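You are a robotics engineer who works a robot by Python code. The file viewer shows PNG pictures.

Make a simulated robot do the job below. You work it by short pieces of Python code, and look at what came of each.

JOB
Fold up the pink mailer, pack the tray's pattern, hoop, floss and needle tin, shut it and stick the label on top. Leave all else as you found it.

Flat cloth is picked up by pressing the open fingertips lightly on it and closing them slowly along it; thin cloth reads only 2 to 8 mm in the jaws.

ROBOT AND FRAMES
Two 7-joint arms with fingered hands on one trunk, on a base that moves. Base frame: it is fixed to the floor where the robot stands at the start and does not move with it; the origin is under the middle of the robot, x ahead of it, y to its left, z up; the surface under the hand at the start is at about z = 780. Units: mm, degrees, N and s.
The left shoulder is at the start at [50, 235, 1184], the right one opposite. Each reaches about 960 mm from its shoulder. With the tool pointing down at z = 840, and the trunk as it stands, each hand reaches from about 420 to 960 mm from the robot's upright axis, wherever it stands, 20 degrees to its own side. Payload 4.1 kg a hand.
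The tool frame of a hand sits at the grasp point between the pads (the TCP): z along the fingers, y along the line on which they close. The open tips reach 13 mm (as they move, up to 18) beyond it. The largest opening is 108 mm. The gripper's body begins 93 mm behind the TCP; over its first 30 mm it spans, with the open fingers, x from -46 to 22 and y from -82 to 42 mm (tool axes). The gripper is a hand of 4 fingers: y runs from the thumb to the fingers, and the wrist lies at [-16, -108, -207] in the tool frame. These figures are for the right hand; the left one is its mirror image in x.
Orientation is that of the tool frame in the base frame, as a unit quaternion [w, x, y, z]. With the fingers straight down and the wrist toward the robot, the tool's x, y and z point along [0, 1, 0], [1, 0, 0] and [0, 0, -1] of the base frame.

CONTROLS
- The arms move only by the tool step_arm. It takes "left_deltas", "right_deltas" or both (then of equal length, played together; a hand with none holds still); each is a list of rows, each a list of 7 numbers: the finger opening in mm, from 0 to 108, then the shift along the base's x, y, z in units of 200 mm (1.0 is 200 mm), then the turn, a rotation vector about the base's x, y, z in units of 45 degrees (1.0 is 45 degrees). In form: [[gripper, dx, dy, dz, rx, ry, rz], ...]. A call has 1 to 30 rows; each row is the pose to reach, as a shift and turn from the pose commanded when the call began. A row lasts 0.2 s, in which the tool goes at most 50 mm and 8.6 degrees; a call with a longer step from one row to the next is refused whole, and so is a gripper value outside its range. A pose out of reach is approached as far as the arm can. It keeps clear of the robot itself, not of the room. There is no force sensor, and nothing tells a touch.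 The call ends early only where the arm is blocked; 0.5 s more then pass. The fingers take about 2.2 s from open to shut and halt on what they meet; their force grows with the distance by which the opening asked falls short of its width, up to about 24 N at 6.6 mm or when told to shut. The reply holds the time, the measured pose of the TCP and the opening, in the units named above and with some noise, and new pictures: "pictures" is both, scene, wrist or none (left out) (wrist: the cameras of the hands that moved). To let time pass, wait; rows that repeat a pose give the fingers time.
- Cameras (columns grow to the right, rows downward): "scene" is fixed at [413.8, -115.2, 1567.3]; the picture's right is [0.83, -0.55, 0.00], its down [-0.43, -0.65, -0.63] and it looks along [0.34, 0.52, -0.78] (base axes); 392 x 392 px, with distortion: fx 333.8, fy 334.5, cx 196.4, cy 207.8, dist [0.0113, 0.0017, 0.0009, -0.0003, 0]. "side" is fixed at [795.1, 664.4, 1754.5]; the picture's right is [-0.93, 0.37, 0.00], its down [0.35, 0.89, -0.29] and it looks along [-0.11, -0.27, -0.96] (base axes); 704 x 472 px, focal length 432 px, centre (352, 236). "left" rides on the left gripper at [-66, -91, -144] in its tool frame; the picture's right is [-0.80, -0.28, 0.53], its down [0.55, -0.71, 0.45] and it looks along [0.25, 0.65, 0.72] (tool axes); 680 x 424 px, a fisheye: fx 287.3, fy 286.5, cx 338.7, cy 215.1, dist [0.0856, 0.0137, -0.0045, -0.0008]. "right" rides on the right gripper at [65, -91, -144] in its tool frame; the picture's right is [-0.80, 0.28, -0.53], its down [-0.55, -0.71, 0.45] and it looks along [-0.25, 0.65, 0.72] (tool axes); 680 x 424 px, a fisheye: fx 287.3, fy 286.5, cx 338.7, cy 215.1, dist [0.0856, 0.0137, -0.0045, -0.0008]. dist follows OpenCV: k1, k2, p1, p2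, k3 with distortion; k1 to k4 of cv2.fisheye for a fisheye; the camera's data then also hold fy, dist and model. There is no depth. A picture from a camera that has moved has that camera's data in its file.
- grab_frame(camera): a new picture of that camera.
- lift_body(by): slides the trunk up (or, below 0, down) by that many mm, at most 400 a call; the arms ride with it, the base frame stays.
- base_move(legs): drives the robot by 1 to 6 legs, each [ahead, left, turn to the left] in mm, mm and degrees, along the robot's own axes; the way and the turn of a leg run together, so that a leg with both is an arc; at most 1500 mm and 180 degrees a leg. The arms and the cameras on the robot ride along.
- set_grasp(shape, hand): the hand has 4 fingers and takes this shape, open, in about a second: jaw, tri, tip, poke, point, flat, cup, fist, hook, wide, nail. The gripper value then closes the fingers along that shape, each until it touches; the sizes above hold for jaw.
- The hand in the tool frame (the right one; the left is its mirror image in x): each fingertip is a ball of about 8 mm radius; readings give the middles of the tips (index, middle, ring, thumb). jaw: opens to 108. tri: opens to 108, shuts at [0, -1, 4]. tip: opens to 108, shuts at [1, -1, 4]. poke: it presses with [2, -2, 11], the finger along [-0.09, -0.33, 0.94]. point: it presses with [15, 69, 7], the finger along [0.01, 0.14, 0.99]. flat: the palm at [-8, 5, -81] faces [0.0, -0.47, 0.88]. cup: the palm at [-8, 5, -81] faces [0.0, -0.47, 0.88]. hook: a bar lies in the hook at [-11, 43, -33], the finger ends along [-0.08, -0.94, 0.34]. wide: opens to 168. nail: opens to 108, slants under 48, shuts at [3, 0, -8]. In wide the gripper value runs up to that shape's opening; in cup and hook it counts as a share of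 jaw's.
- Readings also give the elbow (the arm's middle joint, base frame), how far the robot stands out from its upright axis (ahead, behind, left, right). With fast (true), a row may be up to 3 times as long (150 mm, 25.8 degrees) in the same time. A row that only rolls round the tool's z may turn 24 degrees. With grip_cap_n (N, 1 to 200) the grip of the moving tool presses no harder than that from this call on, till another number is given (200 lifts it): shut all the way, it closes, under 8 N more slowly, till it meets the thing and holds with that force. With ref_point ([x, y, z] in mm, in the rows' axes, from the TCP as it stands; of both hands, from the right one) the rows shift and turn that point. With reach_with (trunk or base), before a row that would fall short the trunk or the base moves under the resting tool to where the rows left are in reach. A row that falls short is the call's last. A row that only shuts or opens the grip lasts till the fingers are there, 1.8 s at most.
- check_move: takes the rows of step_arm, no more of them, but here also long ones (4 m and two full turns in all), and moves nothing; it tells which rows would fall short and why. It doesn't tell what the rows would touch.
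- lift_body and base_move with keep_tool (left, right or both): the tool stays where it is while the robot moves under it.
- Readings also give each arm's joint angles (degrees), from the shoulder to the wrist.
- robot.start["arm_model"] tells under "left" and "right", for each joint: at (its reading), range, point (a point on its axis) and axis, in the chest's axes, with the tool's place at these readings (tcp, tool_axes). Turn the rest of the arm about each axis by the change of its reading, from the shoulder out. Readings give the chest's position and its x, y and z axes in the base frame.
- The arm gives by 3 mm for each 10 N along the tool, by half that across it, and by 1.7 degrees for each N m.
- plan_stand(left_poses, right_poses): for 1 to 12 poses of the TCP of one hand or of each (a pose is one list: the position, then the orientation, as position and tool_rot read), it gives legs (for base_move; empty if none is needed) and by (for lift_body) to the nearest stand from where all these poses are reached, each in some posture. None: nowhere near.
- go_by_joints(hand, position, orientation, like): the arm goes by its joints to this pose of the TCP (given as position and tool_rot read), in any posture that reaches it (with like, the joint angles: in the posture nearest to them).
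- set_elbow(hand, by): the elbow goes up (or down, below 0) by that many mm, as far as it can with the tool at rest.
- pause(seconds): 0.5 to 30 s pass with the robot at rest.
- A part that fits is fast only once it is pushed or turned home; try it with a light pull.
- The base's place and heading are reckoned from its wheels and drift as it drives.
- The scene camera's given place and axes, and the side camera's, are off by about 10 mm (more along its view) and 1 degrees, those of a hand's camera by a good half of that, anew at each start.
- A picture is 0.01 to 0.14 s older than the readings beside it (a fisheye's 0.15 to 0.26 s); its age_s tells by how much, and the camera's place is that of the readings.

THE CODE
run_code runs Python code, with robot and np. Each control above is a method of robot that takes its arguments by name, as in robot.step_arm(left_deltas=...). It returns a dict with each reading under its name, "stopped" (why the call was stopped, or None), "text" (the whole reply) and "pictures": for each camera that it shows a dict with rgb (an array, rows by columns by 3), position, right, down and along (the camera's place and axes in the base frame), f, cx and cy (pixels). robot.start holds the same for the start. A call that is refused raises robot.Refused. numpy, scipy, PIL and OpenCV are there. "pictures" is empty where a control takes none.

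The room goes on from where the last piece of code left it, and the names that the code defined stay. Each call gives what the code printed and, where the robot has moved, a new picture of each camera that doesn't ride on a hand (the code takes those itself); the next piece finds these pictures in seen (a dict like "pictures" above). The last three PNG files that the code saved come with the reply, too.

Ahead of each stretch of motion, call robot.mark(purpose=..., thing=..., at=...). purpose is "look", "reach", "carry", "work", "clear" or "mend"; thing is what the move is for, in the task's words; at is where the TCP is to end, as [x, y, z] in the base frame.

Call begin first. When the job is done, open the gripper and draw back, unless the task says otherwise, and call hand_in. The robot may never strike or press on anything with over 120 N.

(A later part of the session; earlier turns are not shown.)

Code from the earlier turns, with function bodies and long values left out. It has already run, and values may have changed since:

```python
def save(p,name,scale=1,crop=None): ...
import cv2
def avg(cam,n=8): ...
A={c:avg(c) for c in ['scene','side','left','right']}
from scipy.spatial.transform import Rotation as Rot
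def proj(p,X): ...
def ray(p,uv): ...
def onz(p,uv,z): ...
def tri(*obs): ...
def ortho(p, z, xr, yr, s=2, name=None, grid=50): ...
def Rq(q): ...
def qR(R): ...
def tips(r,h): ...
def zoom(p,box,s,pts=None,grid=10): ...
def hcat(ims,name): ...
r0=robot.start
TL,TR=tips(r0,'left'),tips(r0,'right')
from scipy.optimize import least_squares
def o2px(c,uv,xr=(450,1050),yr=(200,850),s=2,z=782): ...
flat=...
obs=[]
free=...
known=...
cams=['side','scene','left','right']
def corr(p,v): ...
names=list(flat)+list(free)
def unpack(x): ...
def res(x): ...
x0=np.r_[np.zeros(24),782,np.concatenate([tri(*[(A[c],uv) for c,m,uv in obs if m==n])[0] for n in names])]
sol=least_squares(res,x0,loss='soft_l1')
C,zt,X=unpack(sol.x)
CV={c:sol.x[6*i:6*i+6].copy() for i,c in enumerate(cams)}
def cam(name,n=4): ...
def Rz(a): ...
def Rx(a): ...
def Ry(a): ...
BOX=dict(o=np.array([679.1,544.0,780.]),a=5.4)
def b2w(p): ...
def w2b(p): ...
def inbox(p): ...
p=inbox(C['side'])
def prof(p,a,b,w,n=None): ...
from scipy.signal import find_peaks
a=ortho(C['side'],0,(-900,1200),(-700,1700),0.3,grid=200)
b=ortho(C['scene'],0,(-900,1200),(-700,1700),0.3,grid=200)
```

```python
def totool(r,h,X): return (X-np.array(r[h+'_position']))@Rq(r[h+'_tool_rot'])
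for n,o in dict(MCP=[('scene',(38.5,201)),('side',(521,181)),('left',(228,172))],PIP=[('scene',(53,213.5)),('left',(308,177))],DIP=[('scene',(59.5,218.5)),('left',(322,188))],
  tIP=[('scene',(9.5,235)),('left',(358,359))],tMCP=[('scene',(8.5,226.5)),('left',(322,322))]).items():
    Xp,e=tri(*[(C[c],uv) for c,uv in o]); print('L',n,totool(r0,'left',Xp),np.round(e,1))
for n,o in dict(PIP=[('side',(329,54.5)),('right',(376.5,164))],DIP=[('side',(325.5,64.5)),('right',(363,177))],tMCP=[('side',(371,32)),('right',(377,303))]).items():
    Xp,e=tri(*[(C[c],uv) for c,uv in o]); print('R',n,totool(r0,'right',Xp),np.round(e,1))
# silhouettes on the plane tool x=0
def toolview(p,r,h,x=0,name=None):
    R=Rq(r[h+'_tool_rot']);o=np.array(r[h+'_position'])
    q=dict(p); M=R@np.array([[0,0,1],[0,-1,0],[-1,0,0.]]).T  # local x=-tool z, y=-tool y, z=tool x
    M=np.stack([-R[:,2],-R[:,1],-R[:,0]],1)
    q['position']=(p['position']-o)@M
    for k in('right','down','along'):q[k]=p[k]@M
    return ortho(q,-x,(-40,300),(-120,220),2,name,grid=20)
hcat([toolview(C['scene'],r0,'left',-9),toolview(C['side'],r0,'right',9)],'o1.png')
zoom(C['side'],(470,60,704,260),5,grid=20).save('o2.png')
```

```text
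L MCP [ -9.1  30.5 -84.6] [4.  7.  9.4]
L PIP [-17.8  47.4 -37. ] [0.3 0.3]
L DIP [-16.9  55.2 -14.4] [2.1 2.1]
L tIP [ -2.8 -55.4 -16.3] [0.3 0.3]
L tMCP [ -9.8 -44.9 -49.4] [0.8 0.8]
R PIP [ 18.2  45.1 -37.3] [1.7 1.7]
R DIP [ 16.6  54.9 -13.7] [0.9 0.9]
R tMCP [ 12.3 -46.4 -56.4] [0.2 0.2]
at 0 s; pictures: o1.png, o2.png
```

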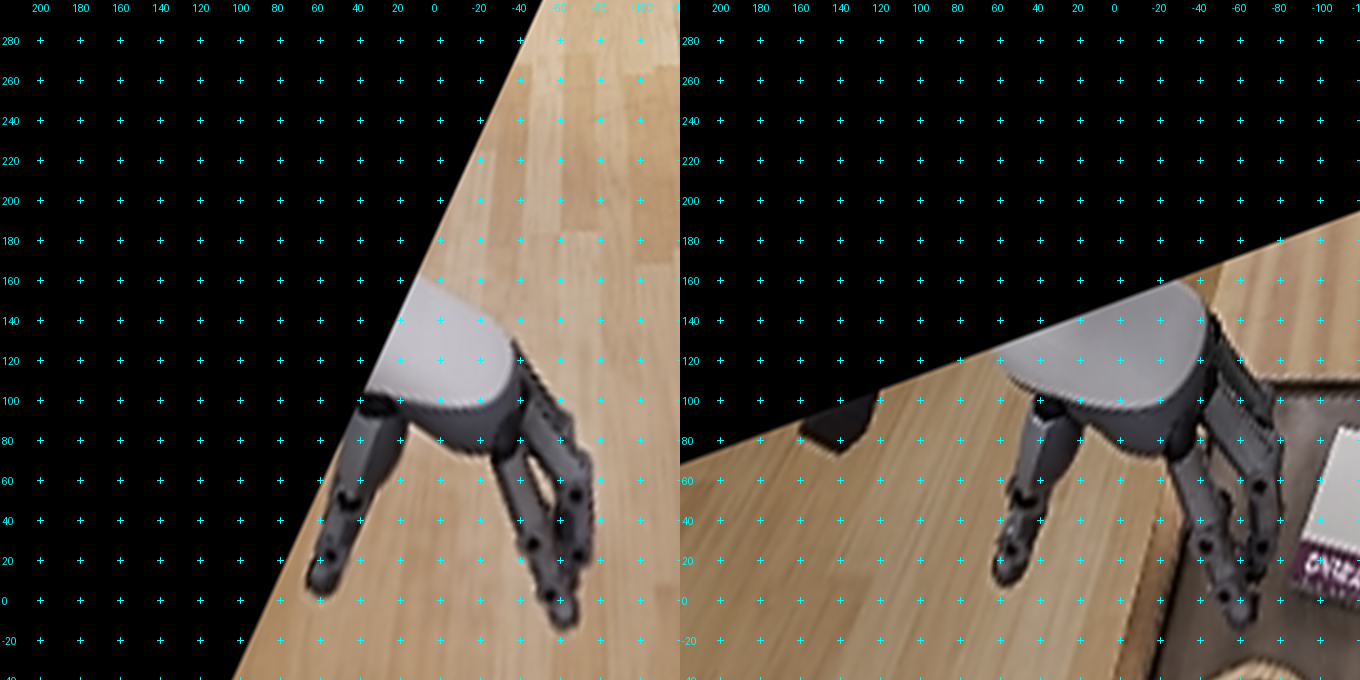

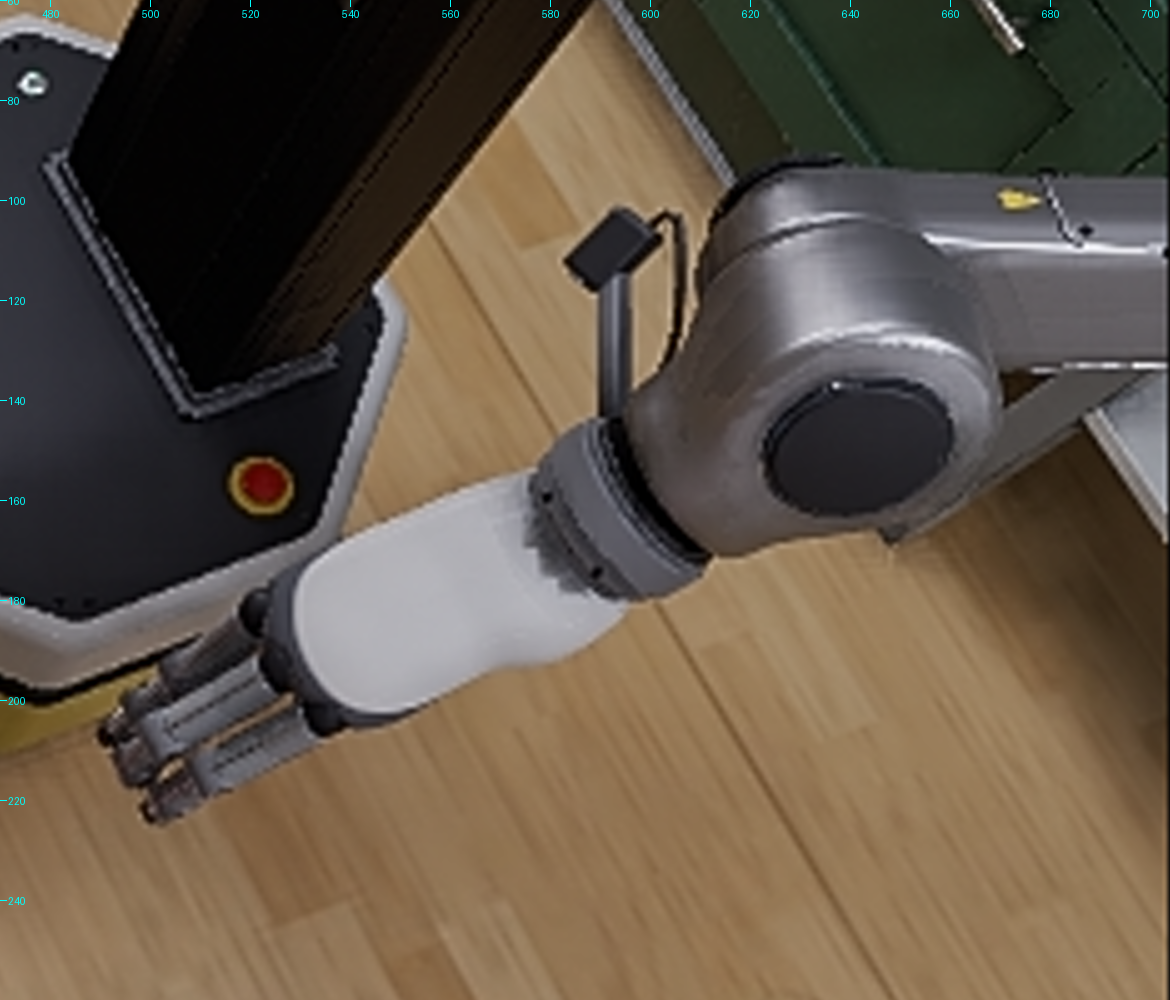

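```python
print('rack feet',onz(C['left'],(255,351),0),onz(C['left'],(351,303),0),'table leg',onz(C['left'],(384,339),0))
print('door frame',onz(C['scene'],(106,123),0),onz(C['scene'],(132,114),0))
print('table corner',onz(C['side'],(501.5,406.5),780),onz(C['scene'],(73.5,161.5),780),'edge',onz(C['side'],(380,152),780),onz(C['side'],(425,240),780), onz(C['left'],(400,171),780))
print('card top left',tri((C['side'],(178.5,245.5)),(C['scene'],(282.7,120.3))))
print('card bot right',tri((C['side'],(220.5,107)),(C['scene'],(350.3,316.7))))
# rack legs: planes
def lineplane(p,a,b):
    n=np.cross(ray(p,a),ray(p,b)); n/=np.linalg.norm(n); return n,n@p['position']
def line3(A1,A2,zs):
    for z in zs:
        print(np.linalg.solve(np.array([A1[0],A2[0],[0,0,1]]),np.array([A1[1],A2[1],z])))
line3(lineplane(C['left'],(186,305),(255,351)),lineplane(C['scene'],(113,145),(132,0)),[0,400,800,1100])
AM=robot.start['arm_model']
def fk(h,q):
    m=AM[h];R=np.eye(3);t=np.zeros(3);pts=[];ax=[]
    for i in range(7):
        p=R@np.array(m['point'][i])+t;a=R@np.array(m['axis'][i]);pts.append(p);ax.append(a)
        Ri=Rot.from_rotvec(a/np.linalg.norm(a)*np.radians(q[i]-m['at'][i])).as_matrix()
        R=Ri@R;t=Ri@(t-p)+p
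    return R@np.array(m['tcp'])+t,R@np.array(m['tool_axes']).T,np.array(pts),np.array(ax)
for h in('left','right'):
    p,R,pts,ax=fk(h,AM[h]['at']);print(h,(pts[5:]-p)@R,ax[5:]@R)
```

```text
rack feet [ 785. 1503.    0.] [774.1 896.7   0. ] table leg [566.5 815.8   0. ]
door frame [1019.6 2081.4    0. ] [1239.2 2069.8    0. ]
table corner [539.5 857.3 780. ] [538.3 852.3 780. ] edge [548.3 211.5 780. ] [538.3 463.  780. ] [545.2 422.9 780. ]
card top left (array([1007.7,  366.7, 1041.9]), [np.float64(0.7717181576697273), np.float64(0.7717181576695186)])
card bot right (array([884.8, -59.3, 786.2]), [np.float64(2.0140895300649952), np.float64(2.014089530064782)])
[ 762.9 1477.7    0. ]
[ 884.8 1435.9  400. ]
[1006.8 1394.   800. ]
[1098.2 1362.6 1100. ]
left [[  16.2 -108.3 -206.9]
 [  16.2  -75.1 -163. ]] [[-0.7 -0.6  0.4]
 [ 0.  -0.6 -0.8]]
right [[ -16.2 -108.2 -207. ]
 [ -16.2  -75.1 -163.1]] [[ 0.1 -0.8  0.6]
 [ 0.   0.6  0.8]]
at 0 s; pictures: none, as the robot has not moved
```

```python
R0=np.array([[0,1,0],[1,0,0],[0,0,-1.]]).T
def ori(yaw=0,pitch=0,roll=0):
    # yaw about up; pitch>0: fingers forward; roll about the yawed forward axis
    return Rz(yaw)@Rx(roll)@Ry(-pitch)@R0
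def pose(p,R): return list(map(float,p))+qR(R)
print(ori()[:,2],ori(0,50)[:,2])
robot.mark(purpose='reach',thing='pink mailer',at=[579,616,999])
r=robot.base_move(legs=[[0,540,0]])
print(r['text'])
```

```text
[ 0.  0. -1.] [ 0.8  0.  -0.6]
time_s: 3.8
left_position: [364.5, 1036.7, 936.4]
left_tool_rot: [0.001, 0.71, 0.704, -0.005]
left_finger_gap: 107.7
left_shape: jaw
left_fingertips: [[-9.1, 61.2, 4.2], [10.6, 61.8, 3.9], [28.5, 62.3, 0.0], [7.3, -60.9, 1.8]]
left_joint angles: [-66.6, 81.8, 43.2, 144.1, 52.1, -44.5, 45.2]
left_elbow: [-69.0, 1148.8, 1216.1]
right_position: [581.4, 623.0, 1000.1]
right_tool_rot: [0.001, 0.708, 0.706, -0.002]
right_finger_gap: 108.0
right_shape: jaw
right_fingertips: [[9.1, 61.0, 3.7], [-10.5, 62.4, 3.9], [-28.3, 62.1, -0.8], [-7.1, -61.2, 1.6]]
right_joint angles: [91.3, 29.0, -69.4, 97.7, -121.8, 90.9, -94.4]
right_elbow: [474.5, 272.2, 1226.8]
trunk travel left (down, up): [-678.0, 262.0]
robot x, y, heading: [4.8, 551.5, -0.2]
stands out: [661.0, 289.0, 672.0, 330.0]
chest position: [6.1, 552.5, 1171.7]
chest axes: [[1.0, -0.0038, -0.0027], [0.0038, 1.0, -0.0026], [0.0027, 0.0026, 1.0]]
at 4 s; pictures: scene, side
```

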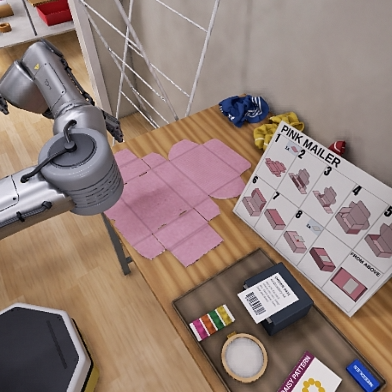

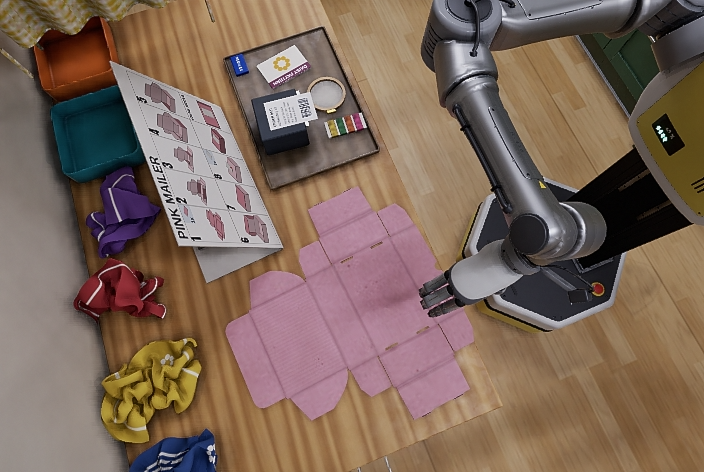

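```python
r1=r
A1={c:avg(c,6) for c in cams}
C1={c:corr(A1[c],CV[c]) for c in cams}
ortho(C1['right'],782.8,(450,1050),(200,850),2,'o1.png')
save(A1['left'],'o2.png',2)
TR1=tips(r1,'right')
hcat([zoom(C1['side'],(400,250,490,340),7,TR1),zoom(C1['scene'],(70,90,160,180),7,TR1)],'o3.png')
```

```text
at 4 s; pictures: o1.png, o2.png, o3.png
```

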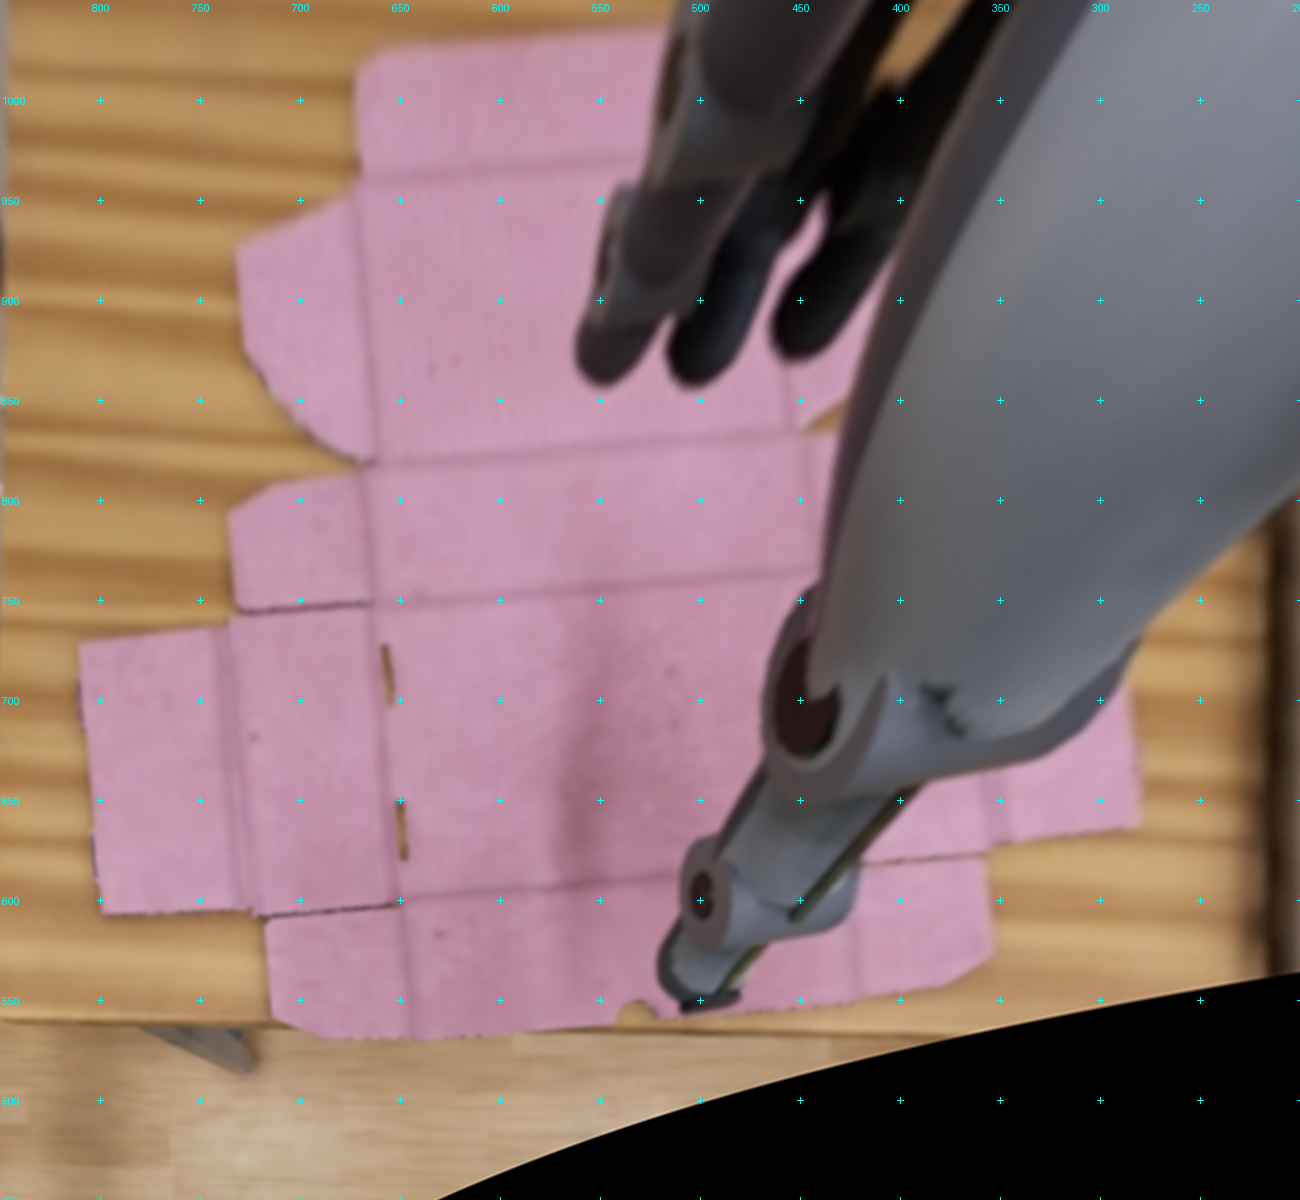

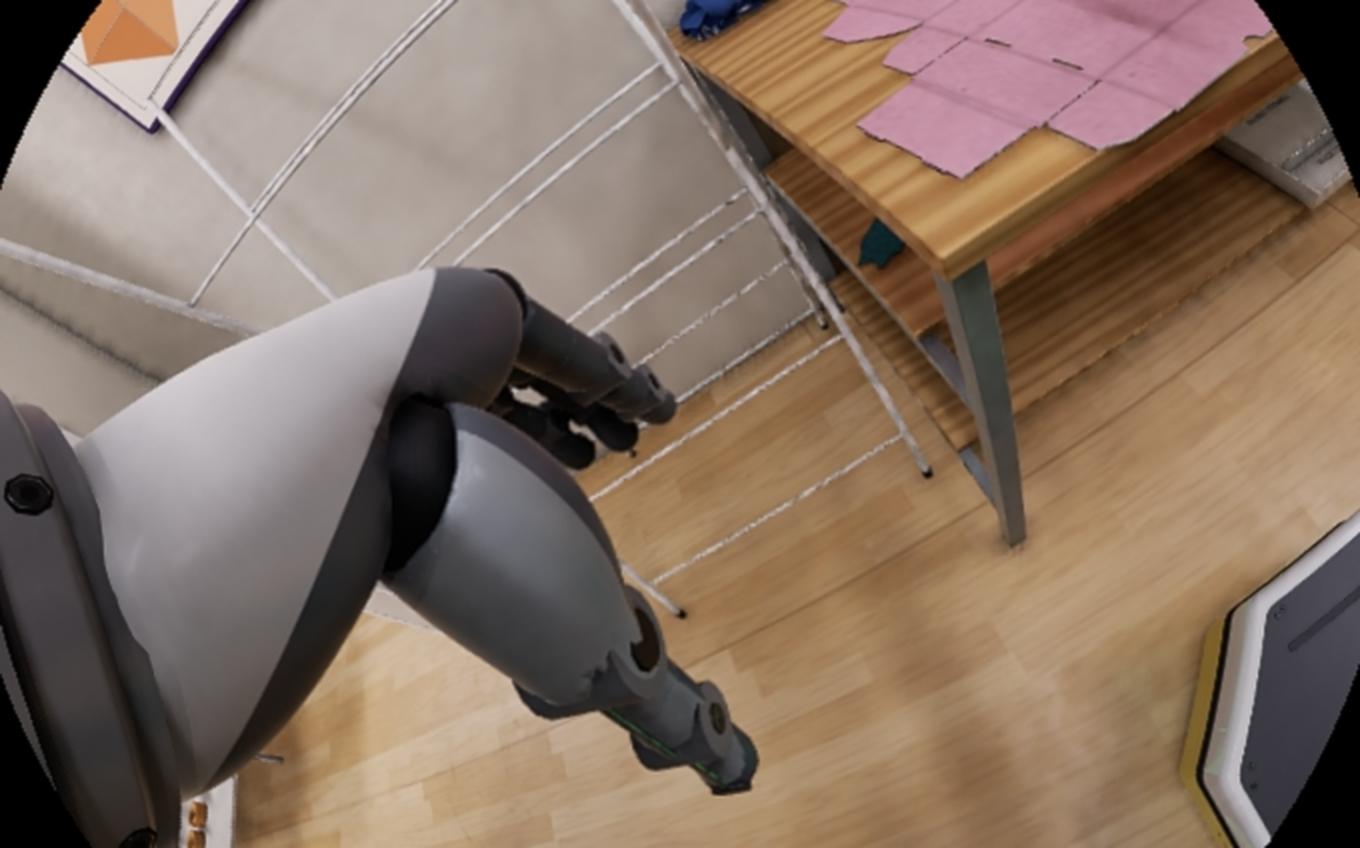

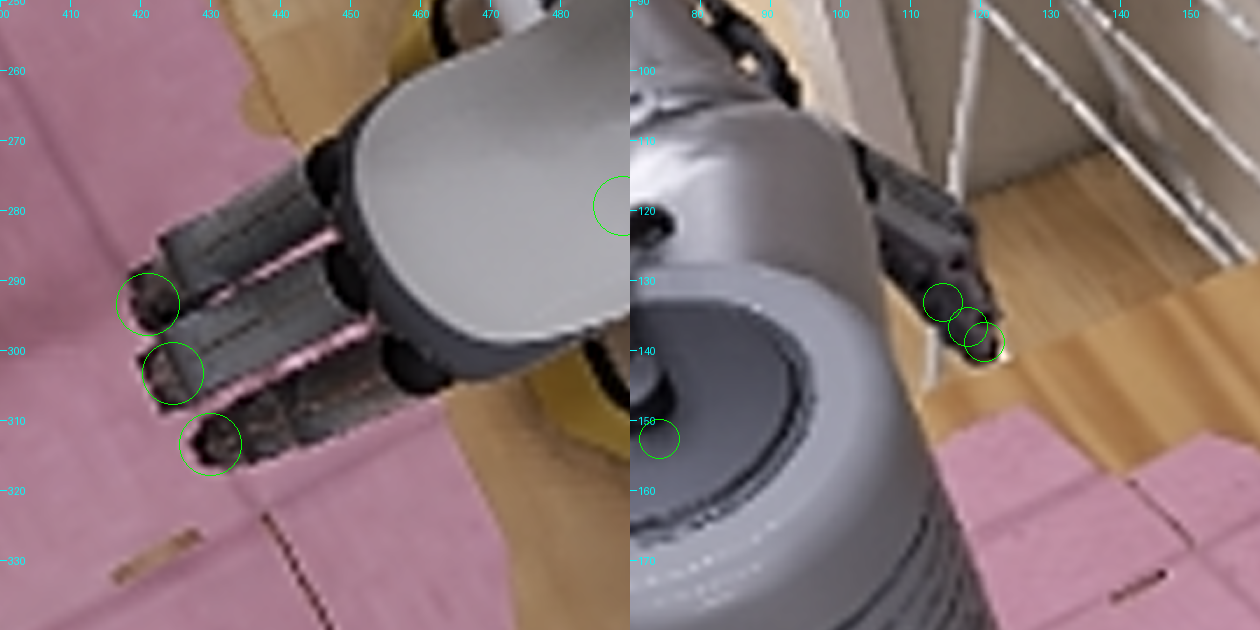

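```python
def op(p,uv,z=782.8,xr=(450,1050),yr=(200,850),s=2): return proj(p,np.array([xr[1]-uv[1]/s,yr[1]-uv[0]/s,z]))
obs1=[('right',n,op(C1['right'],uv)) for n,uv in dict(iLfar=(79,644),iLnear=(103,914),sLB=(387,674),sLF=(402,830),dustL=(236,245),notch=(636,1000),iRnear=(1141,824),earFR=(994,950)).items()]
obs1+=[('left',n,np.array(uv)/2-0.25) for n,uv in dict(iLfar=(858,126),iLnear=(961,177),sLB=(998,42),sLF=(1068,63)).items()]
known1=[('side',TR1[0],(431,313)),('side',TR1[2],(422,292.7)),('scene',TR1[0],(120.3,139.3))]
def moved(p,o):  # world -> robot frame after drive
    q=dict(p);R=Rz(o[2]);c=np.array([0,550,0.])
    q['position']=R@(p['position']-c)+c+[o[0],o[1],0]
    for k in('right','down','along'):q[k]=R@p[k]
    return q
def mvp(X,o): c=np.array([0,550,0.]);return Rz(o[2])@(X-c)+c+[o[0],o[1],0]
def res1(x):
    o=x[-3:];r=list(res(x[:-3]));Cc,zt,X=unpack(x[:-3])
    for c,n,uv in obs1:
        i=cams.index(c); r+=list((proj(corr(A1[c],x[6*i:6*i+6]),mvp(X[n],o))-uv)/0.7)
    for c,Xk,uv in known1: r+=list((proj(moved(Cc[c],o),Xk)-uv)/0.8)
    r+=list(o/[5,5,0.5])
    return np.array(r)
sol1=least_squares(res1,np.r_[sol.x,0,0,0],loss='soft_l1')
Cc,zt,X=unpack(sol1.x[:-3]);odo=sol1.x[-3:]
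print(sol1.cost,zt,np.round(odo,2).tolist(),np.round(sol1.x[:24].reshape(4,6),2).tolist())
CV={c:sol1.x[6*i:6*i+6].copy() for i,c in enumerate(cams)}
FIX={c:moved(Cc[c],odo) for c in('side','scene')}
def cam(name,n=3):
    p=avg(name,n)
    if name in FIX:
        q=dict(FIX[name]);q['rgb']=p['rgb'];return q
    return corr(p,CV[name])
S={n:mvp(X[n],odo) for n in names}
cen=np.mean([S[n] for n in('sRB','sRF','sLB','sLF')],0); d=S['iLfar']+S['iLnear']-S['iRfar']-S['iRnear']
BOX=dict(o=np.r_[cen[:2],zt-2],a=np.degrees(np.arctan2(-d[0],d[1])));print(BOX)
pl=corr(A1['left'],CV['left'])
line3(lineplane(pl,(310,0),(463,236)),lineplane(FIX['scene'],(186,115),(218,0)),[0,400,800,1100])
print(onz(pl,(463,237),0),onz(pl,(341,307),0),onz(pl,(412,164),0))
print('corner',onz(pl,(472.5,131),781),onz(pl,(600,57),781), onz(pl,(400,80),781))
```

```text
40.850932836134476 783.8608091939652 [3.43, 3.0, -0.18] [[0.39, -5.19, -3.91, -0.27, -0.45, 0.16], [8.64, -5.98, -4.83, 0.67, -0.47, 1.06], [-2.71, -0.81, 7.7, -0.11, -0.15, -0.09], [-4.71, 6.54, 10.3, -0.21, 0.18, -0.12]]
{'o': array([682.1, 544.3, 781.9]), 'a': np.float64(4.971805312166935)}
[753.6 891.9   0. ]
[901.9 888.9 400. ]
[1050.1  885.8  800. ]
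[1161.3  883.6 1100. ]
[777.  891.3   0. ] [ 788.8 1488.1    0. ] [1251.9  881.5    0. ]
corner [534.7 857.7 781. ] [514.1 635.8 781. ] [732.  870.3 781. ]
at 4 s; pictures: none, as the robot has not moved
```

```python
from scipy.spatial.transform import Slerp
HS=('left','right')
LAST=r1
CMD={h:(np.array(r1[h+'_position']),Rq(r1[h+'_tool_rot']),108.) for h in HS}
def ang(Ra,Rb): return np.degrees(Rot.from_matrix(Rb@Ra.T).magnitude())
def slerp(Ra,Rb,t): return Rot.from_rotvec(Rot.from_matrix(Rb@Ra.T).as_rotvec()*t).as_matrix()@Ra
def lin(start,wps):
    # wps: (p,R,g,speed mm/row); None keeps
    out=[];p0,Ra,g0=start
    for w in wps:
        p,R,g,v=(list(w)+[None]*4)[:4]
        p=p0 if p is None else np.asarray(p,float);R=Ra if R is None else R;g=g0 if g is None else g;v=v or 40
        n=max(1,int(np.ceil(max(np.linalg.norm(p-p0)/v,ang(Ra,R)/8.0)-1e-6)))
        for i in range(1,n+1): out.append((p0+(p-p0)*i/n,slerp(Ra,R,i/n),g if w[2:3]==() else g0+(g-g0)*i/n))
        p0,Ra,g0=p,R,g
    return out
def flow(start,wps,k=2):
    # as lin, with rounded corners
    o=lin(start,wps);P_=np.array([start[0]]+[x[0] for x in o])
    for it in range(k): P_[1:-1]=0.25*P_[:-2]+0.5*P_[1:-1]+0.25*P_[2:]
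    return [(P_[i+1],x[1],x[2]) for i,x in enumerate(o)]
def rows(base,path):
    return [[float(np.clip(g,0,168))]+list(map(float,(p-base[0])/200))+list(map(float,np.degrees(Rot.from_matrix(R@base[1].T).as_rotvec())/45)) for p,R,g in path]
def status(r=None):
    r=r or LAST
    for h in HS:
        p=np.array(r[h+'_position']);R=Rq(r[h+'_tool_rot'])
        print(h,'pos',p,'box',w2b(p),'err',p-CMD[h][0],'rot',np.degrees(Rot.from_matrix(R@CMD[h][1].T).as_rotvec()),'gap',r[h+'_finger_gap'],'q',np.round(r[h+'_joint angles']).astype(int).tolist())
def run(left=None,right=None,quiet=False,**kw):
    global LAST
    P_={h:list(x) for h,x in(('left',left),('right',right)) if x}
    n=max(len(x) for x in P_.values())
    for h in P_: P_[h]+= [P_[h][-1]]*(n-len(P_[h]))
    nch=int(np.ceil(n/30));sz=int(np.ceil(n/nch))
    for i in range(0,n,sz):
        args={h+'_deltas':rows(CMD[h],P_[h][i:i+sz]) for h in P_}
        LAST=robot.step_arm(**args,**kw)
        for h in P_: CMD[h]=P_[h][i:i+sz][-1]
        if LAST['stopped'] or 'short' in LAST['text']:
            print('STOP',LAST['stopped'],LAST['text']);status();return False
    if not quiet: status()
    return True
def check(left=None,right=None):
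    P_={h:list(x) for h,x in(('left',left),('right',right)) if x}
    n=max(len(x) for x in P_.values())
    for h in P_: P_[h]+= [P_[h][-1]]*(n-len(P_[h]))
    idx=np.unique(np.round(np.linspace(0,n-1,min(n,30))).astype(int))
    r=robot.check_move(**{h+'_deltas':rows(CMD[h],[P_[h][i] for i in idx]) for h in P_})
    print(n,'rows:',r['text'])
def bo(yaw=0,pitch=0,roll=0): return ori(yaw+BOX['a'],pitch,roll)
def at(pt,R,off): return np.asarray(pt,float)-R@np.asarray(off,float)
Lh=flow(CMD['left'],[(b2w([0,200,130]),bo(-60),70),(b2w([35,72,40]),bo(-90),60,30)])
Rs=bo(0,55); th=np.array([-3,-33,6.])
Rh=flow(CMD['right'],[(at([470,510,850],bo(0,40),th),bo(0,40),60),(at([505,510,765],Rs,th),Rs,50,25)])
check(Lh,Rh)
```

```text
17 rows: left hand would fall short: row 9, 10, 11, 12, 13, 14, 15, 16, 17 (row 9: joint 1, 2 at its end (1 is at the shoulder); short by 15.0 mm and 2.0 degrees; another posture of the arm reaches the last pose; with reach_with the robot looks for a place from which the rows are in reach)
right hand would fall short: row 10, 11, 12, 13, 14, 15, 16, 17 (row 10: joint 3, 6 at its end (1 is at the shoulder); short by 15.0 mm and 3.0 degrees; another posture of the arm reaches the last pose; with reach_with the robot looks for a place from which the rows are in reach)
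left fingertips at the last pose, as now bent (base frame): [[706.0, 557.0, 820.0], [725.0, 557.0, 820.0], [742.0, 559.0, 824.0], [711.0, 679.0, 821.0]]
right fingertips at the last pose, as now bent (base frame): [[556.0, 525.0, 844.0], [558.0, 506.0, 845.0], [556.0, 488.0, 847.0], [486.0, 503.0, 745.0]]
at 4 s; pictures: scene, side
```

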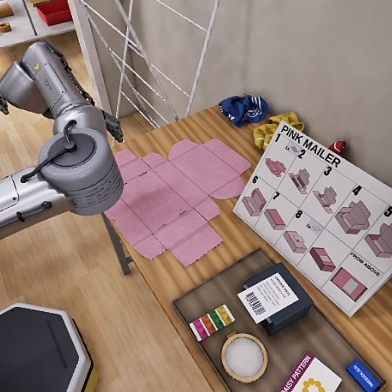

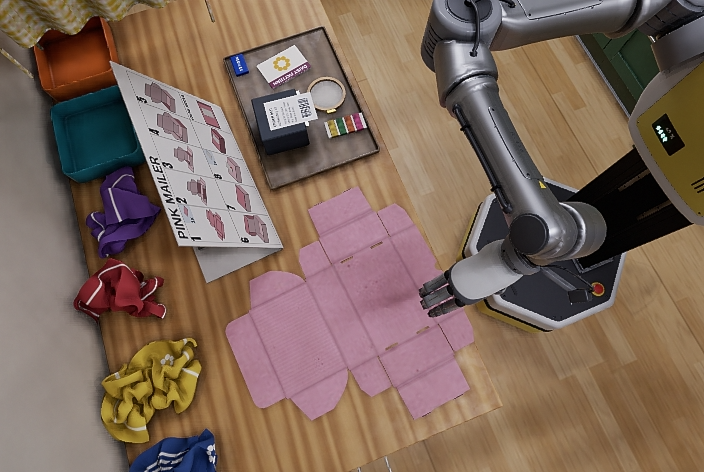

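```python
def rodr(a,t):
    K=np.array([[0,-a[2],a[1]],[a[2],0,-a[0]],[-a[1],a[0],0]]);return np.eye(3)+np.sin(t)*K+(1-np.cos(t))*K@K
KM={h:dict(P=np.array(AM[h]['point']),A=np.array([np.array(a)/np.linalg.norm(a) for a in AM[h]['axis']]),at=np.array(AM[h]['at']),rng=np.array(AM[h]['range']),tcp=np.array(AM[h]['tcp']),T=np.array(AM[h]['tool_axes']).T) for h in HS}
def fk(h,q):
    m=KM[h];R=np.eye(3);t=np.zeros(3);pts=np.zeros((7,3));ax=np.zeros((7,3));dq=np.radians(np.asarray(q)-m['at'])
    for i in range(7):
        p=R@m['P'][i]+t;a=R@m['A'][i];pts[i]=p;ax[i]=a
        Ri=rodr(a,dq[i]);R=Ri@R;t=Ri@(t-p)+p
    return R@m['tcp']+t,R@m['T'],pts,ax
def rv(M):
    c=np.clip((np.trace(M)-1)/2,-1,1);a=np.arccos(c);v=np.array([M[2,1]-M[1,2],M[0,2]-M[2,0],M[1,0]-M[0,1]]);n=np.linalg.norm(v)
    return v*a/n if n>1e-9 else v/2
def ik(h,p,R,q0,chest,it=60,null=0.0):
    m=KM[h];q=np.array(q0,float);p=np.asarray(p)-chest;lo,hi=m['rng'].T;mid=(lo+hi)/2;half=(hi-lo)/2
    for k in range(it):
        pp,RR,pts,ax=fk(h,q);e=np.r_[(p-pp)/300,rv(R@RR.T)]
        if np.linalg.norm(e)<2e-3 and (null==0 or k>it//2):break
        J=np.r_[np.cross(ax,pp-pts).T/300,ax.T];Ji=J.T@np.linalg.inv(J@J.T+2e-3*np.eye(6))
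        dq=Ji@e
        if null: dq+=null*(np.eye(7)-Ji@J)@(-((q-mid)/half)**5)
        dq*=min(1,0.4/np.abs(dq).max());q=np.clip(q+np.degrees(dq),lo,hi)
    return q,np.linalg.norm(e),pts+chest
rng=np.random.default_rng(0)
def sols(h,p,R,chest,n=25):
    out=[]
    for i in range(n):
        lo,hi=KM[h]['rng'].T;q,e,pts=ik(h,p,R,rng.uniform(lo,hi),chest,80,0.5)
        if e<0.01 and not any(np.abs(q-o[0]).max()<25 for o in out): out.append((q,min((q-lo).min(),(hi-q).min()),pts[3]))
    return sorted(out,key=lambda o:-o[1])
ch=np.array(r1['chest position'])
for dz in(0,-150):
  print('dz',dz)
  for h,p,R in [('right',[530,510,790],bo(0,55)),('right',[565,510,825],bo(0,0)),('right',[640,430,820],bo(90,0)),('right',[650,280,810],bo(90,40)),('left',Lh[-1][0],bo(-90)),('left',[760,700,820],ori(90,-100))]:
    print(h,p)
    for q,mg,el in sols(h,p,R,ch+[0,0,dz],14)[:4]: print('   ',np.round(q).astype(int).tolist(),round(mg),el)
```

```text
dz 0
right [530, 510, 790]
    [-1, 17, -49, 102, -84, -44, 94] 40 [ 84.4 223.2 797.7]
    [7, 25, -53, 124, 119, 58, -107] 20 [138.8 171.1 819.5]
right [565, 510, 825]
    [88, 39, -98, 109, -134, 66, -81] 30 [ 460.7  201.5 1209. ]
    [62, 40, -85, 122, 26, -84, 96] 22 [ 414.5  147.2 1057.1]
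    [38, 26, -57, 120, 13, -97, 67] 18 [333.4 193.3 906.9]
right [640, 430, 820]
    [60, 45, -67, 68, -67, 62, 106] 53 [ 403.9  121.2 1068. ]
    [53, 42, -49, 92, 93, -70, -47] 45 [ 386.8  121.1 1029.2]
    [98, -18, 135, 90, 111, 97, 26] 5 [ 418.4  521.2 1159.1]
    [106, 28, -145, 73, -153, -43, -115] 2 [ 464.7  288.4 1293.5]
right [650, 280, 810]
    [53, 46, -83, 34, -5, 90, 55] 25 [ 372.4  103.8 1024.8]
    [42, 37, -13, 50, 118, -98, -90] 17 [353.8 120.1 977.8]
left [710.8 619.  821.9]
    [66, 34, -70, 51, -65, 59, 110] 49 [ 440.   906.2 1073.5]
    [59, 32, -50, 76, 88, -67, -42] 48 [ 424.2  909.4 1035.4]
    [92, -19, 127, 73, 121, 91, 49] 4 [ 420.4  590.4 1127.3]
    [103, 20, -144, 56, -153, -44, -100] 3 [ 473.5  764.7 1256. ]
left [760, 700, 820]
    [56, 22, -10, 29, 92, -88, 84] 27 [ 424.2  869.8 1010. ]
dz -150
right [530, 510, 790]
    [8, 16, -53, 124, -60, -60, 63] 20 [147.4 230.  653.1]
    [22, 30, -51, 142, 139, 79, -123] 2 [243.8 154.1 712.6]
right [565, 510, 825]
    [102, 48, -93, 112, -115, 68, -90] 32 [ 432.7  180.8 1165.3]
    [80, 47, -79, 132, 48, -88, 98] 12 [ 437.1  142.5 1034.5]
right [640, 430, 820]
    [78, 54, -79, 76, -52, 64, 112] 51 [ 414.3  103.4 1038.8]
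    [66, 50, -50, 97, 105, -74, -39] 41 [407.1 101.1 977. ]
    [116, -14, 139, 97, 97, 102, 29] 8 [ 406.8  529.6 1120.9]
    [122, 34, -147, 80, -157, -50, -105] 0 [ 418.7  282.3 1250.8]
right [650, 280, 810]
    [59, 60, -75, 57, -9, 83, 70] 32 [352.7  41.8 958.6]
    [43, 45, -8, 70, 124, -95, -70] 20 [343.   78.7 860.6]
    [90, 56, -124, 52, -152, -88, -118] 12 [ 410.8  103.9 1089. ]
left [710.8 619.  821.9]
    [86, 44, -90, 61, -44, 57, 114] 57 [ 450.3  927.2 1059.5]
    [72, 40, -54, 83, 99, -70, -34] 45 [444.1 933.9 987.5]
    [106, -15, 117, 58, -60, -99, -105] 8 [ 422.   582.7 1071.4]
    [109, -16, 131, 81, 110, 98, 51] 7 [ 415.7  573.8 1080.2]
left [760, 700, 820]
    [58, 39, -51, 38, -46, 80, -97] 35 [411.3 955.2 903.5]
    [54, 37, -24, 62, 110, -83, 110] 32 [401.3 958.  884.3]
    [92, 38, -132, 41, -149, -75, 67] 15 [ 461.1  895.2 1068.3]
at 4 s; pictures: none, as the robot has not moved
```

```python
def simj(h,q0,q1,chest,n=9):
    for t in np.linspace(0,1,n):
        p,R,pts,ax=fk(h,np.array(q0)*(1-t)+np.array(q1)*t);print('  ',p+chest,'wrist',pts[5]+chest,'elbow',pts[3]+chest)
def simp(h,q,path,chest=None,every=3):
    chest=np.array(LAST['chest position']) if chest is None else chest
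    lo,hi=KM[h]['rng'].T
    for i,x in enumerate(path):
        q,e,pts=ik(h,x[0],x[1],q,chest,12,0.15)
        if i%every==0 or i==len(path)-1 or e>0.02: print(i,np.round(q).astype(int).tolist(),'e%.3f'%e,'mg',round(min((q-lo).min(),(hi-q).min())),'elbow',pts[3])
    return q
def fw(phi,rad,off,v):   # point by the front wall folded by phi: rad from the crease, off toward its outer face
    c,s=np.cos(np.radians(phi)),np.sin(np.radians(phi))
    return np.array([-74-rad*c-off*s,v,1+rad*s-off*c])
pR=(at([450,510,850],bo(0,45),th),bo(0,45),108)
qR_,e,_=ik('right',pR[0],pR[1],[-1,17,-49,102,-84,-44,94],ch,80,0.5);print(pR[0],qR_,e)
simj('right',r1['right_joint angles'],qR_,ch)
pL=(b2w([25,110,120]),bo(-90),108)
qL_,e,_=ik('left',pL[0],pL[1],[59,32,-50,76,88,-67,-42],ch,80,0.5);print(pL[0],qL_,e)
simj('left',r1['left_joint angles'],qL_,ch)
arc=[(at(b2w(fw(f,50,9,-30))-[42,0,0],bo(0,55*(1-f/90)),th),bo(0,55*(1-f/90)),50) for f in range(0,121,10)]
simp('right',qR_,lin(pR,[(at([520,510,757],Rs,th),Rs,50)])+arc,every=2)
```

```text
[468.8 514.6 877.6] [ -3.2  14.  -56.2 126.  -60.6 -60.5  58.5] 0.00023708929492512927
   [ 580.2  624.7 1004.3] wrist [ 471.3  608.2 1210.9] elbow [ 475.   275.8 1227.4]
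   [491.1 706.4 946.8] wrist [ 452.8  595.1 1149.2] elbow [ 472.4  263.3 1145.3]
   [408.4 767.  957.3] wrist [ 427.5  580.9 1098.1] elbow [ 452.6  251.4 1065.1]
   [ 368.2  793.2 1010.2] wrist [ 398.7  565.9 1057.1] elbow [416.7 241.2 990.4]
   [ 380.   780.6 1063.6] wrist [ 368.5  550.  1024.6] elbow [366.  233.6 924.3]
   [ 426.   733.9 1081.6] wrist [338.2 533.3 998.7] elbow [302.9 229.6 869.6]
   [ 473.9  665.  1049.4] wrist [308.2 515.8 977.9] elbow [230.2 229.6 828.6]
   [494.  587.9 974.3] wrist [278.3 497.7 960.7] elbow [151.  234.4 802.9]
   [468.8 514.7 877.5] wrist [247.8 479.2 946.3] elbow [ 69.  244.  793.3]
[697.5 656.  901.9] [ 63.4  42.1 -51.8  85.5  95.5 -68.5 -37.4] 6.142795946097499e-05
   [ 361.  1038.3  941.6] wrist [ 252.3 1055.4 1148.2] elbow [ -70.7 1147.9 1215.4]
   [ 382.3 1070.1  910.4] wrist [ 271.7 1093.6 1115.4] elbow [ -64.6 1150.6 1151.5]
   [ 415.7 1069.9  870.3] wrist [ 307.5 1113.7 1073.2] elbow [ -33.6 1149.7 1086.6]
   [ 463.9 1037.   832.7] wrist [ 363.5 1109.9 1031.2] elbow [  21.5 1142.5 1030.1]
   [521.9 975.9 808.8] wrist [ 436.9 1079.2 1000.8] elbow [  96.6 1126.7  990.7]
   [580.2 895.6 805. ] wrist [ 518.5 1022.7  991.6] elbow [ 184.1 1100.7  975. ]
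   [630.4 808.  821.6] wrist [ 596.5  945.7 1007.9] elbow [ 274.2 1063.8  987. ]
   [668.8 725.2 855. ] wrist [ 660.1  856.6 1048.5] elbow [ 356.4 1016.6 1026.5]
   [697.5 656.  901.8] wrist [ 703.3  765.2 1108.9] elbow [ 421.1  960.8 1090.2]
0 [-3, 16, -54, 118, -66, -54, 69] e0.000 mg 26 elbow [ 71.8 231.8 795.7]
2 [1, 18, -51, 101, -84, -47, 96] e0.000 mg 41 elbow [ 98.6 218.  799.7]
4 [0, 16, -50, 109, -68, -48, 78] e0.000 mg 35 elbow [ 95.1 228.4 797. ]
6 [5, 13, -49, 116, -45, -61, 57] e0.000 mg 28 elbow [127.7 247.8 796.4]
8 [12, 10, -46, 120, -28, -76, 46] e0.000 mg 24 elbow [179.2 269.  804. ]
10 [20, 8, -41, 118, -14, -90, 41] e0.000 mg 25 elbow [232.4 291.5 820.6]
12 [29, 7, -37, 112, 0, -100, 41] e0.000 mg 15 elbow [284.7 301.8 847.2]
14 [37, 10, -36, 103, 16, -105, 45] e0.000 mg 10 elbow [335.6 293.5 884.4]
15 [42, 12, -38, 98, 25, -106, 49] e0.000 mg 9 elbow [360.8 283.1 908.7]
at 4 s; pictures: none, as the robot has not moved
```

```python
pL=(np.array([640,760,990.]),bo(-70),108)
qL_,e,_=ik('left',pL[0],pL[1],qL_,ch,80,0.5);print(pL[0],qL_,e)
simj('left',r1['left_joint angles'],qL_,ch,7)
robot.mark(purpose='reach',thing='pink mailer front wall',at=list(map(float,pR[0])))
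LAST=robot.go_by_joints(hand='right',position=list(map(float,pR[0])),orientation=qR(pR[1]),like=list(map(float,qR_)))
CMD['right']=pR;print(LAST['stopped'],LAST['time_s']);status()
```

```text
[640. 760. 990.] [ 60.8  65.3 -49.1 109.5  94.5 -62.5 -11.4] 0.0006853047545447459
   [ 361.  1038.3  941.6] wrist [ 252.3 1055.4 1148.2] elbow [ -70.7 1147.9 1215.4]
   [ 399.1 1035.   916.1] wrist [ 289.1 1073.3 1119.1] elbow [ -42.2 1157.3 1149.7]
   [ 450.5 1003.3  895.8] wrist [ 345.6 1070.6 1093.9] elbow [  14.3 1161.3 1094.9]
   [508.3 948.8 890.9] wrist [ 416.9 1044.6 1084. ] elbow [  92.7 1156.6 1062.2]
   [562.8 881.9 905.9] wrist [ 492.3  997.  1097.2] elbow [ 182.4 1141.2 1059.7]
   [607.1 815.1 939.8] wrist [ 559.2  934.  1135.7] elbow [ 269.8 1114.3 1090.9]
   [640. 760. 990.] wrist [ 608.   865.  1196.8] elbow [ 340.8 1077.1 1153.7]
None 8.6
left pos [ 364.2 1035.6  937.6] box [-274.1  517.   155.7] err [-0.3 -1.1  1.2] rot [ 0.1 -0.1  0.2] gap 107.7 q [-67, 82, 43, 144, 52, -44, 45]
right pos [468.8 515.3 878.1] box [-215.   -10.4   96.2] err [0.  0.7 0.5] rot [-0.3 -0.   0.1] gap 108.1 q [28, 30, -84, 128, -52, -93, 83]
at 9 s; pictures: scene, side
```

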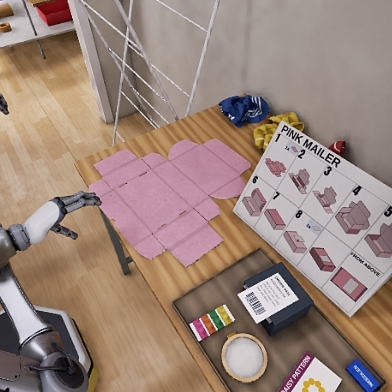

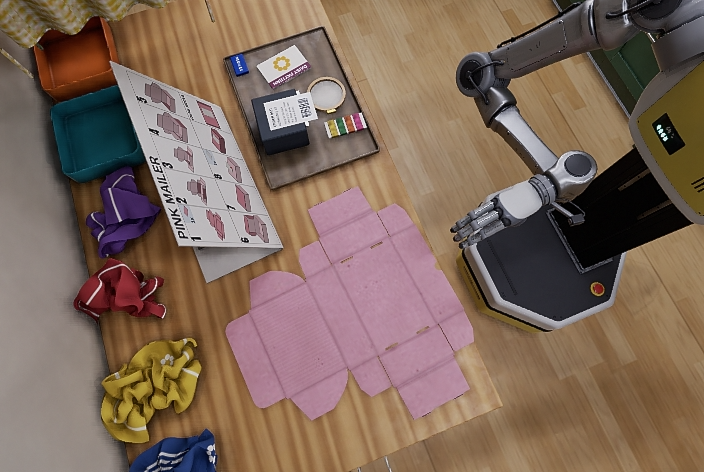

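```python
robot.mark(purpose='reach',thing='pink mailer floor panel',at=list(map(float,pL[0])))
LAST=robot.go_by_joints(hand='left',position=list(map(float,pL[0])),orientation=qR(pL[1]),like=list(map(float,qL_)))
CMD['left']=pL;print(LAST['stopped'],LAST['time_s']);status()
Lh=flow(CMD['left'],[(b2w([35,72,30]),bo(-90),60,30)])
Rh=flow(CMD['right'],[(at([505,510,765],Rs,th),Rs,50,14)])
check(Lh,Rh)
check(None,Rh+lin(Rh[-1],[(at([520,510,757],Rs,th),Rs,50)])+arc)
```

```text
None 13.8
left pos [641.  760.4 990.3] box [-22.2 218.9 208.4] err [1.  0.4 0.3] rot [-0.   0.1 -0. ] gap 107.7 q [60, 66, -47, 110, 95, -64, -11]
right pos [469.6 515.1 876.9] box [-214.3  -10.7   95. ] err [ 0.8  0.5 -0.7] rot [-0.3 -0.   0.1] gap 108.1 q [28, 30, -84, 128, -53, -93, 83]
8 rows: every row is in reach
left fingertips at the last pose, as now bent (base frame): [[707.0, 557.0, 808.0], [726.0, 558.0, 808.0], [744.0, 560.0, 812.0], [712.0, 680.0, 810.0]]
right fingertips at the last pose, as now bent (base frame): [[556.0, 527.0, 843.0], [558.0, 508.0, 844.0], [557.0, 489.0, 846.0], [486.0, 504.0, 744.0]]
21 rows: every row is in reach
right fingertips at the last pose, as now bent (base frame): [[675.0, 529.0, 803.0], [677.0, 510.0, 803.0], [680.0, 493.0, 806.0], [561.0, 503.0, 843.0]]
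at 14 s; pictures: scene, side
```

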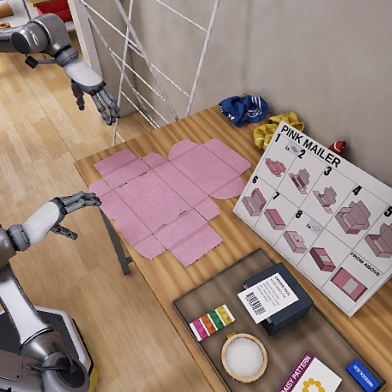

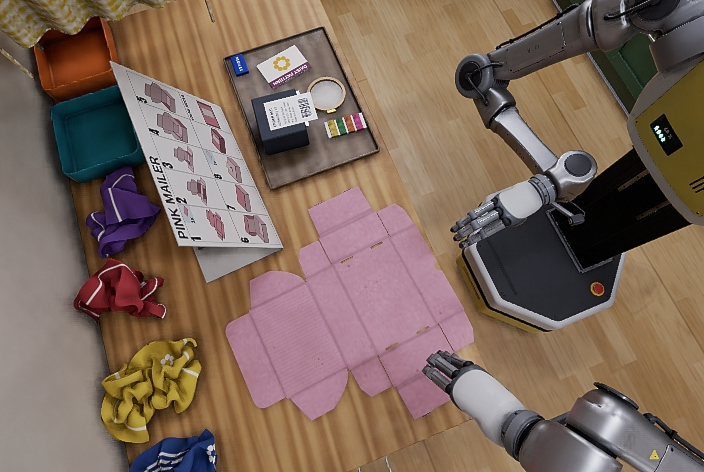

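```python
r2=LAST;A2={c:avg(c,4) for c in cams}
robot.mark(purpose='reach',thing='pink mailer',at=list(map(float,Lh[-1][0])))
run(Lh,Rh)
r3=LAST;A3={c:avg(c,4) for c in cams}
print(r3['left_fingertips'],r3['right_fingertips'],r3['chest position'])
print(tips(r3,'left'),tips(r3,'right'))
hcat([ortho(inbox(corr(A2['left'],CV['left'])),2,(-170,200),(-200,290),1.4,grid=20),ortho(inbox(corr(A3['left'],CV['left'])),2,(-170,200),(-200,290),1.4,grid=20)],'o1.png')
save(A3['left'],'o2.png',2);save(A3['right'],'o3.png',2)
```

```text
left pos [710.  620.3 811.5] box [34.4 73.3 29.6] err [-0.8  1.3 -0.4] rot [ 0.  -0.1 -0. ] gap 58.9 q [61, 35, -56, 77, 92, -62, -42]
right pos [518.3 512.3 794.4] box [-166.   -17.7   12.5] err [-0.4 -1.9 -1.1] rot [-0.  0.  0.] gap 57.1 q [27, 31, -86, 105, -65, -82, 105]
[[-8.1, 37.3, 4.0], [9.7, 36.8, 4.3], [27.4, 38.5, 0.2], [3.7, -38.2, 3.2]] [[8.3, 44.5, 3.8], [-10.6, 31.9, 3.6], [-28.3, 32.4, 0.4], [-2.2, -33.4, 3.0]] [6.6, 547.9, 1171.2]
[[705.1 582.4 807.5]
 [722.8 584.5 807.2]
 [740.6 584.3 811.4]
 [710.4 658.7 808.3]] [[546.1 523.1 828.7]
 [540.4 503.6 818.5]
 [539.6 485.8 820.7]
 [501.8 508.6 765.3]]
at 17 s; pictures: scene, side, o1.png, o2.png, o3.png
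```

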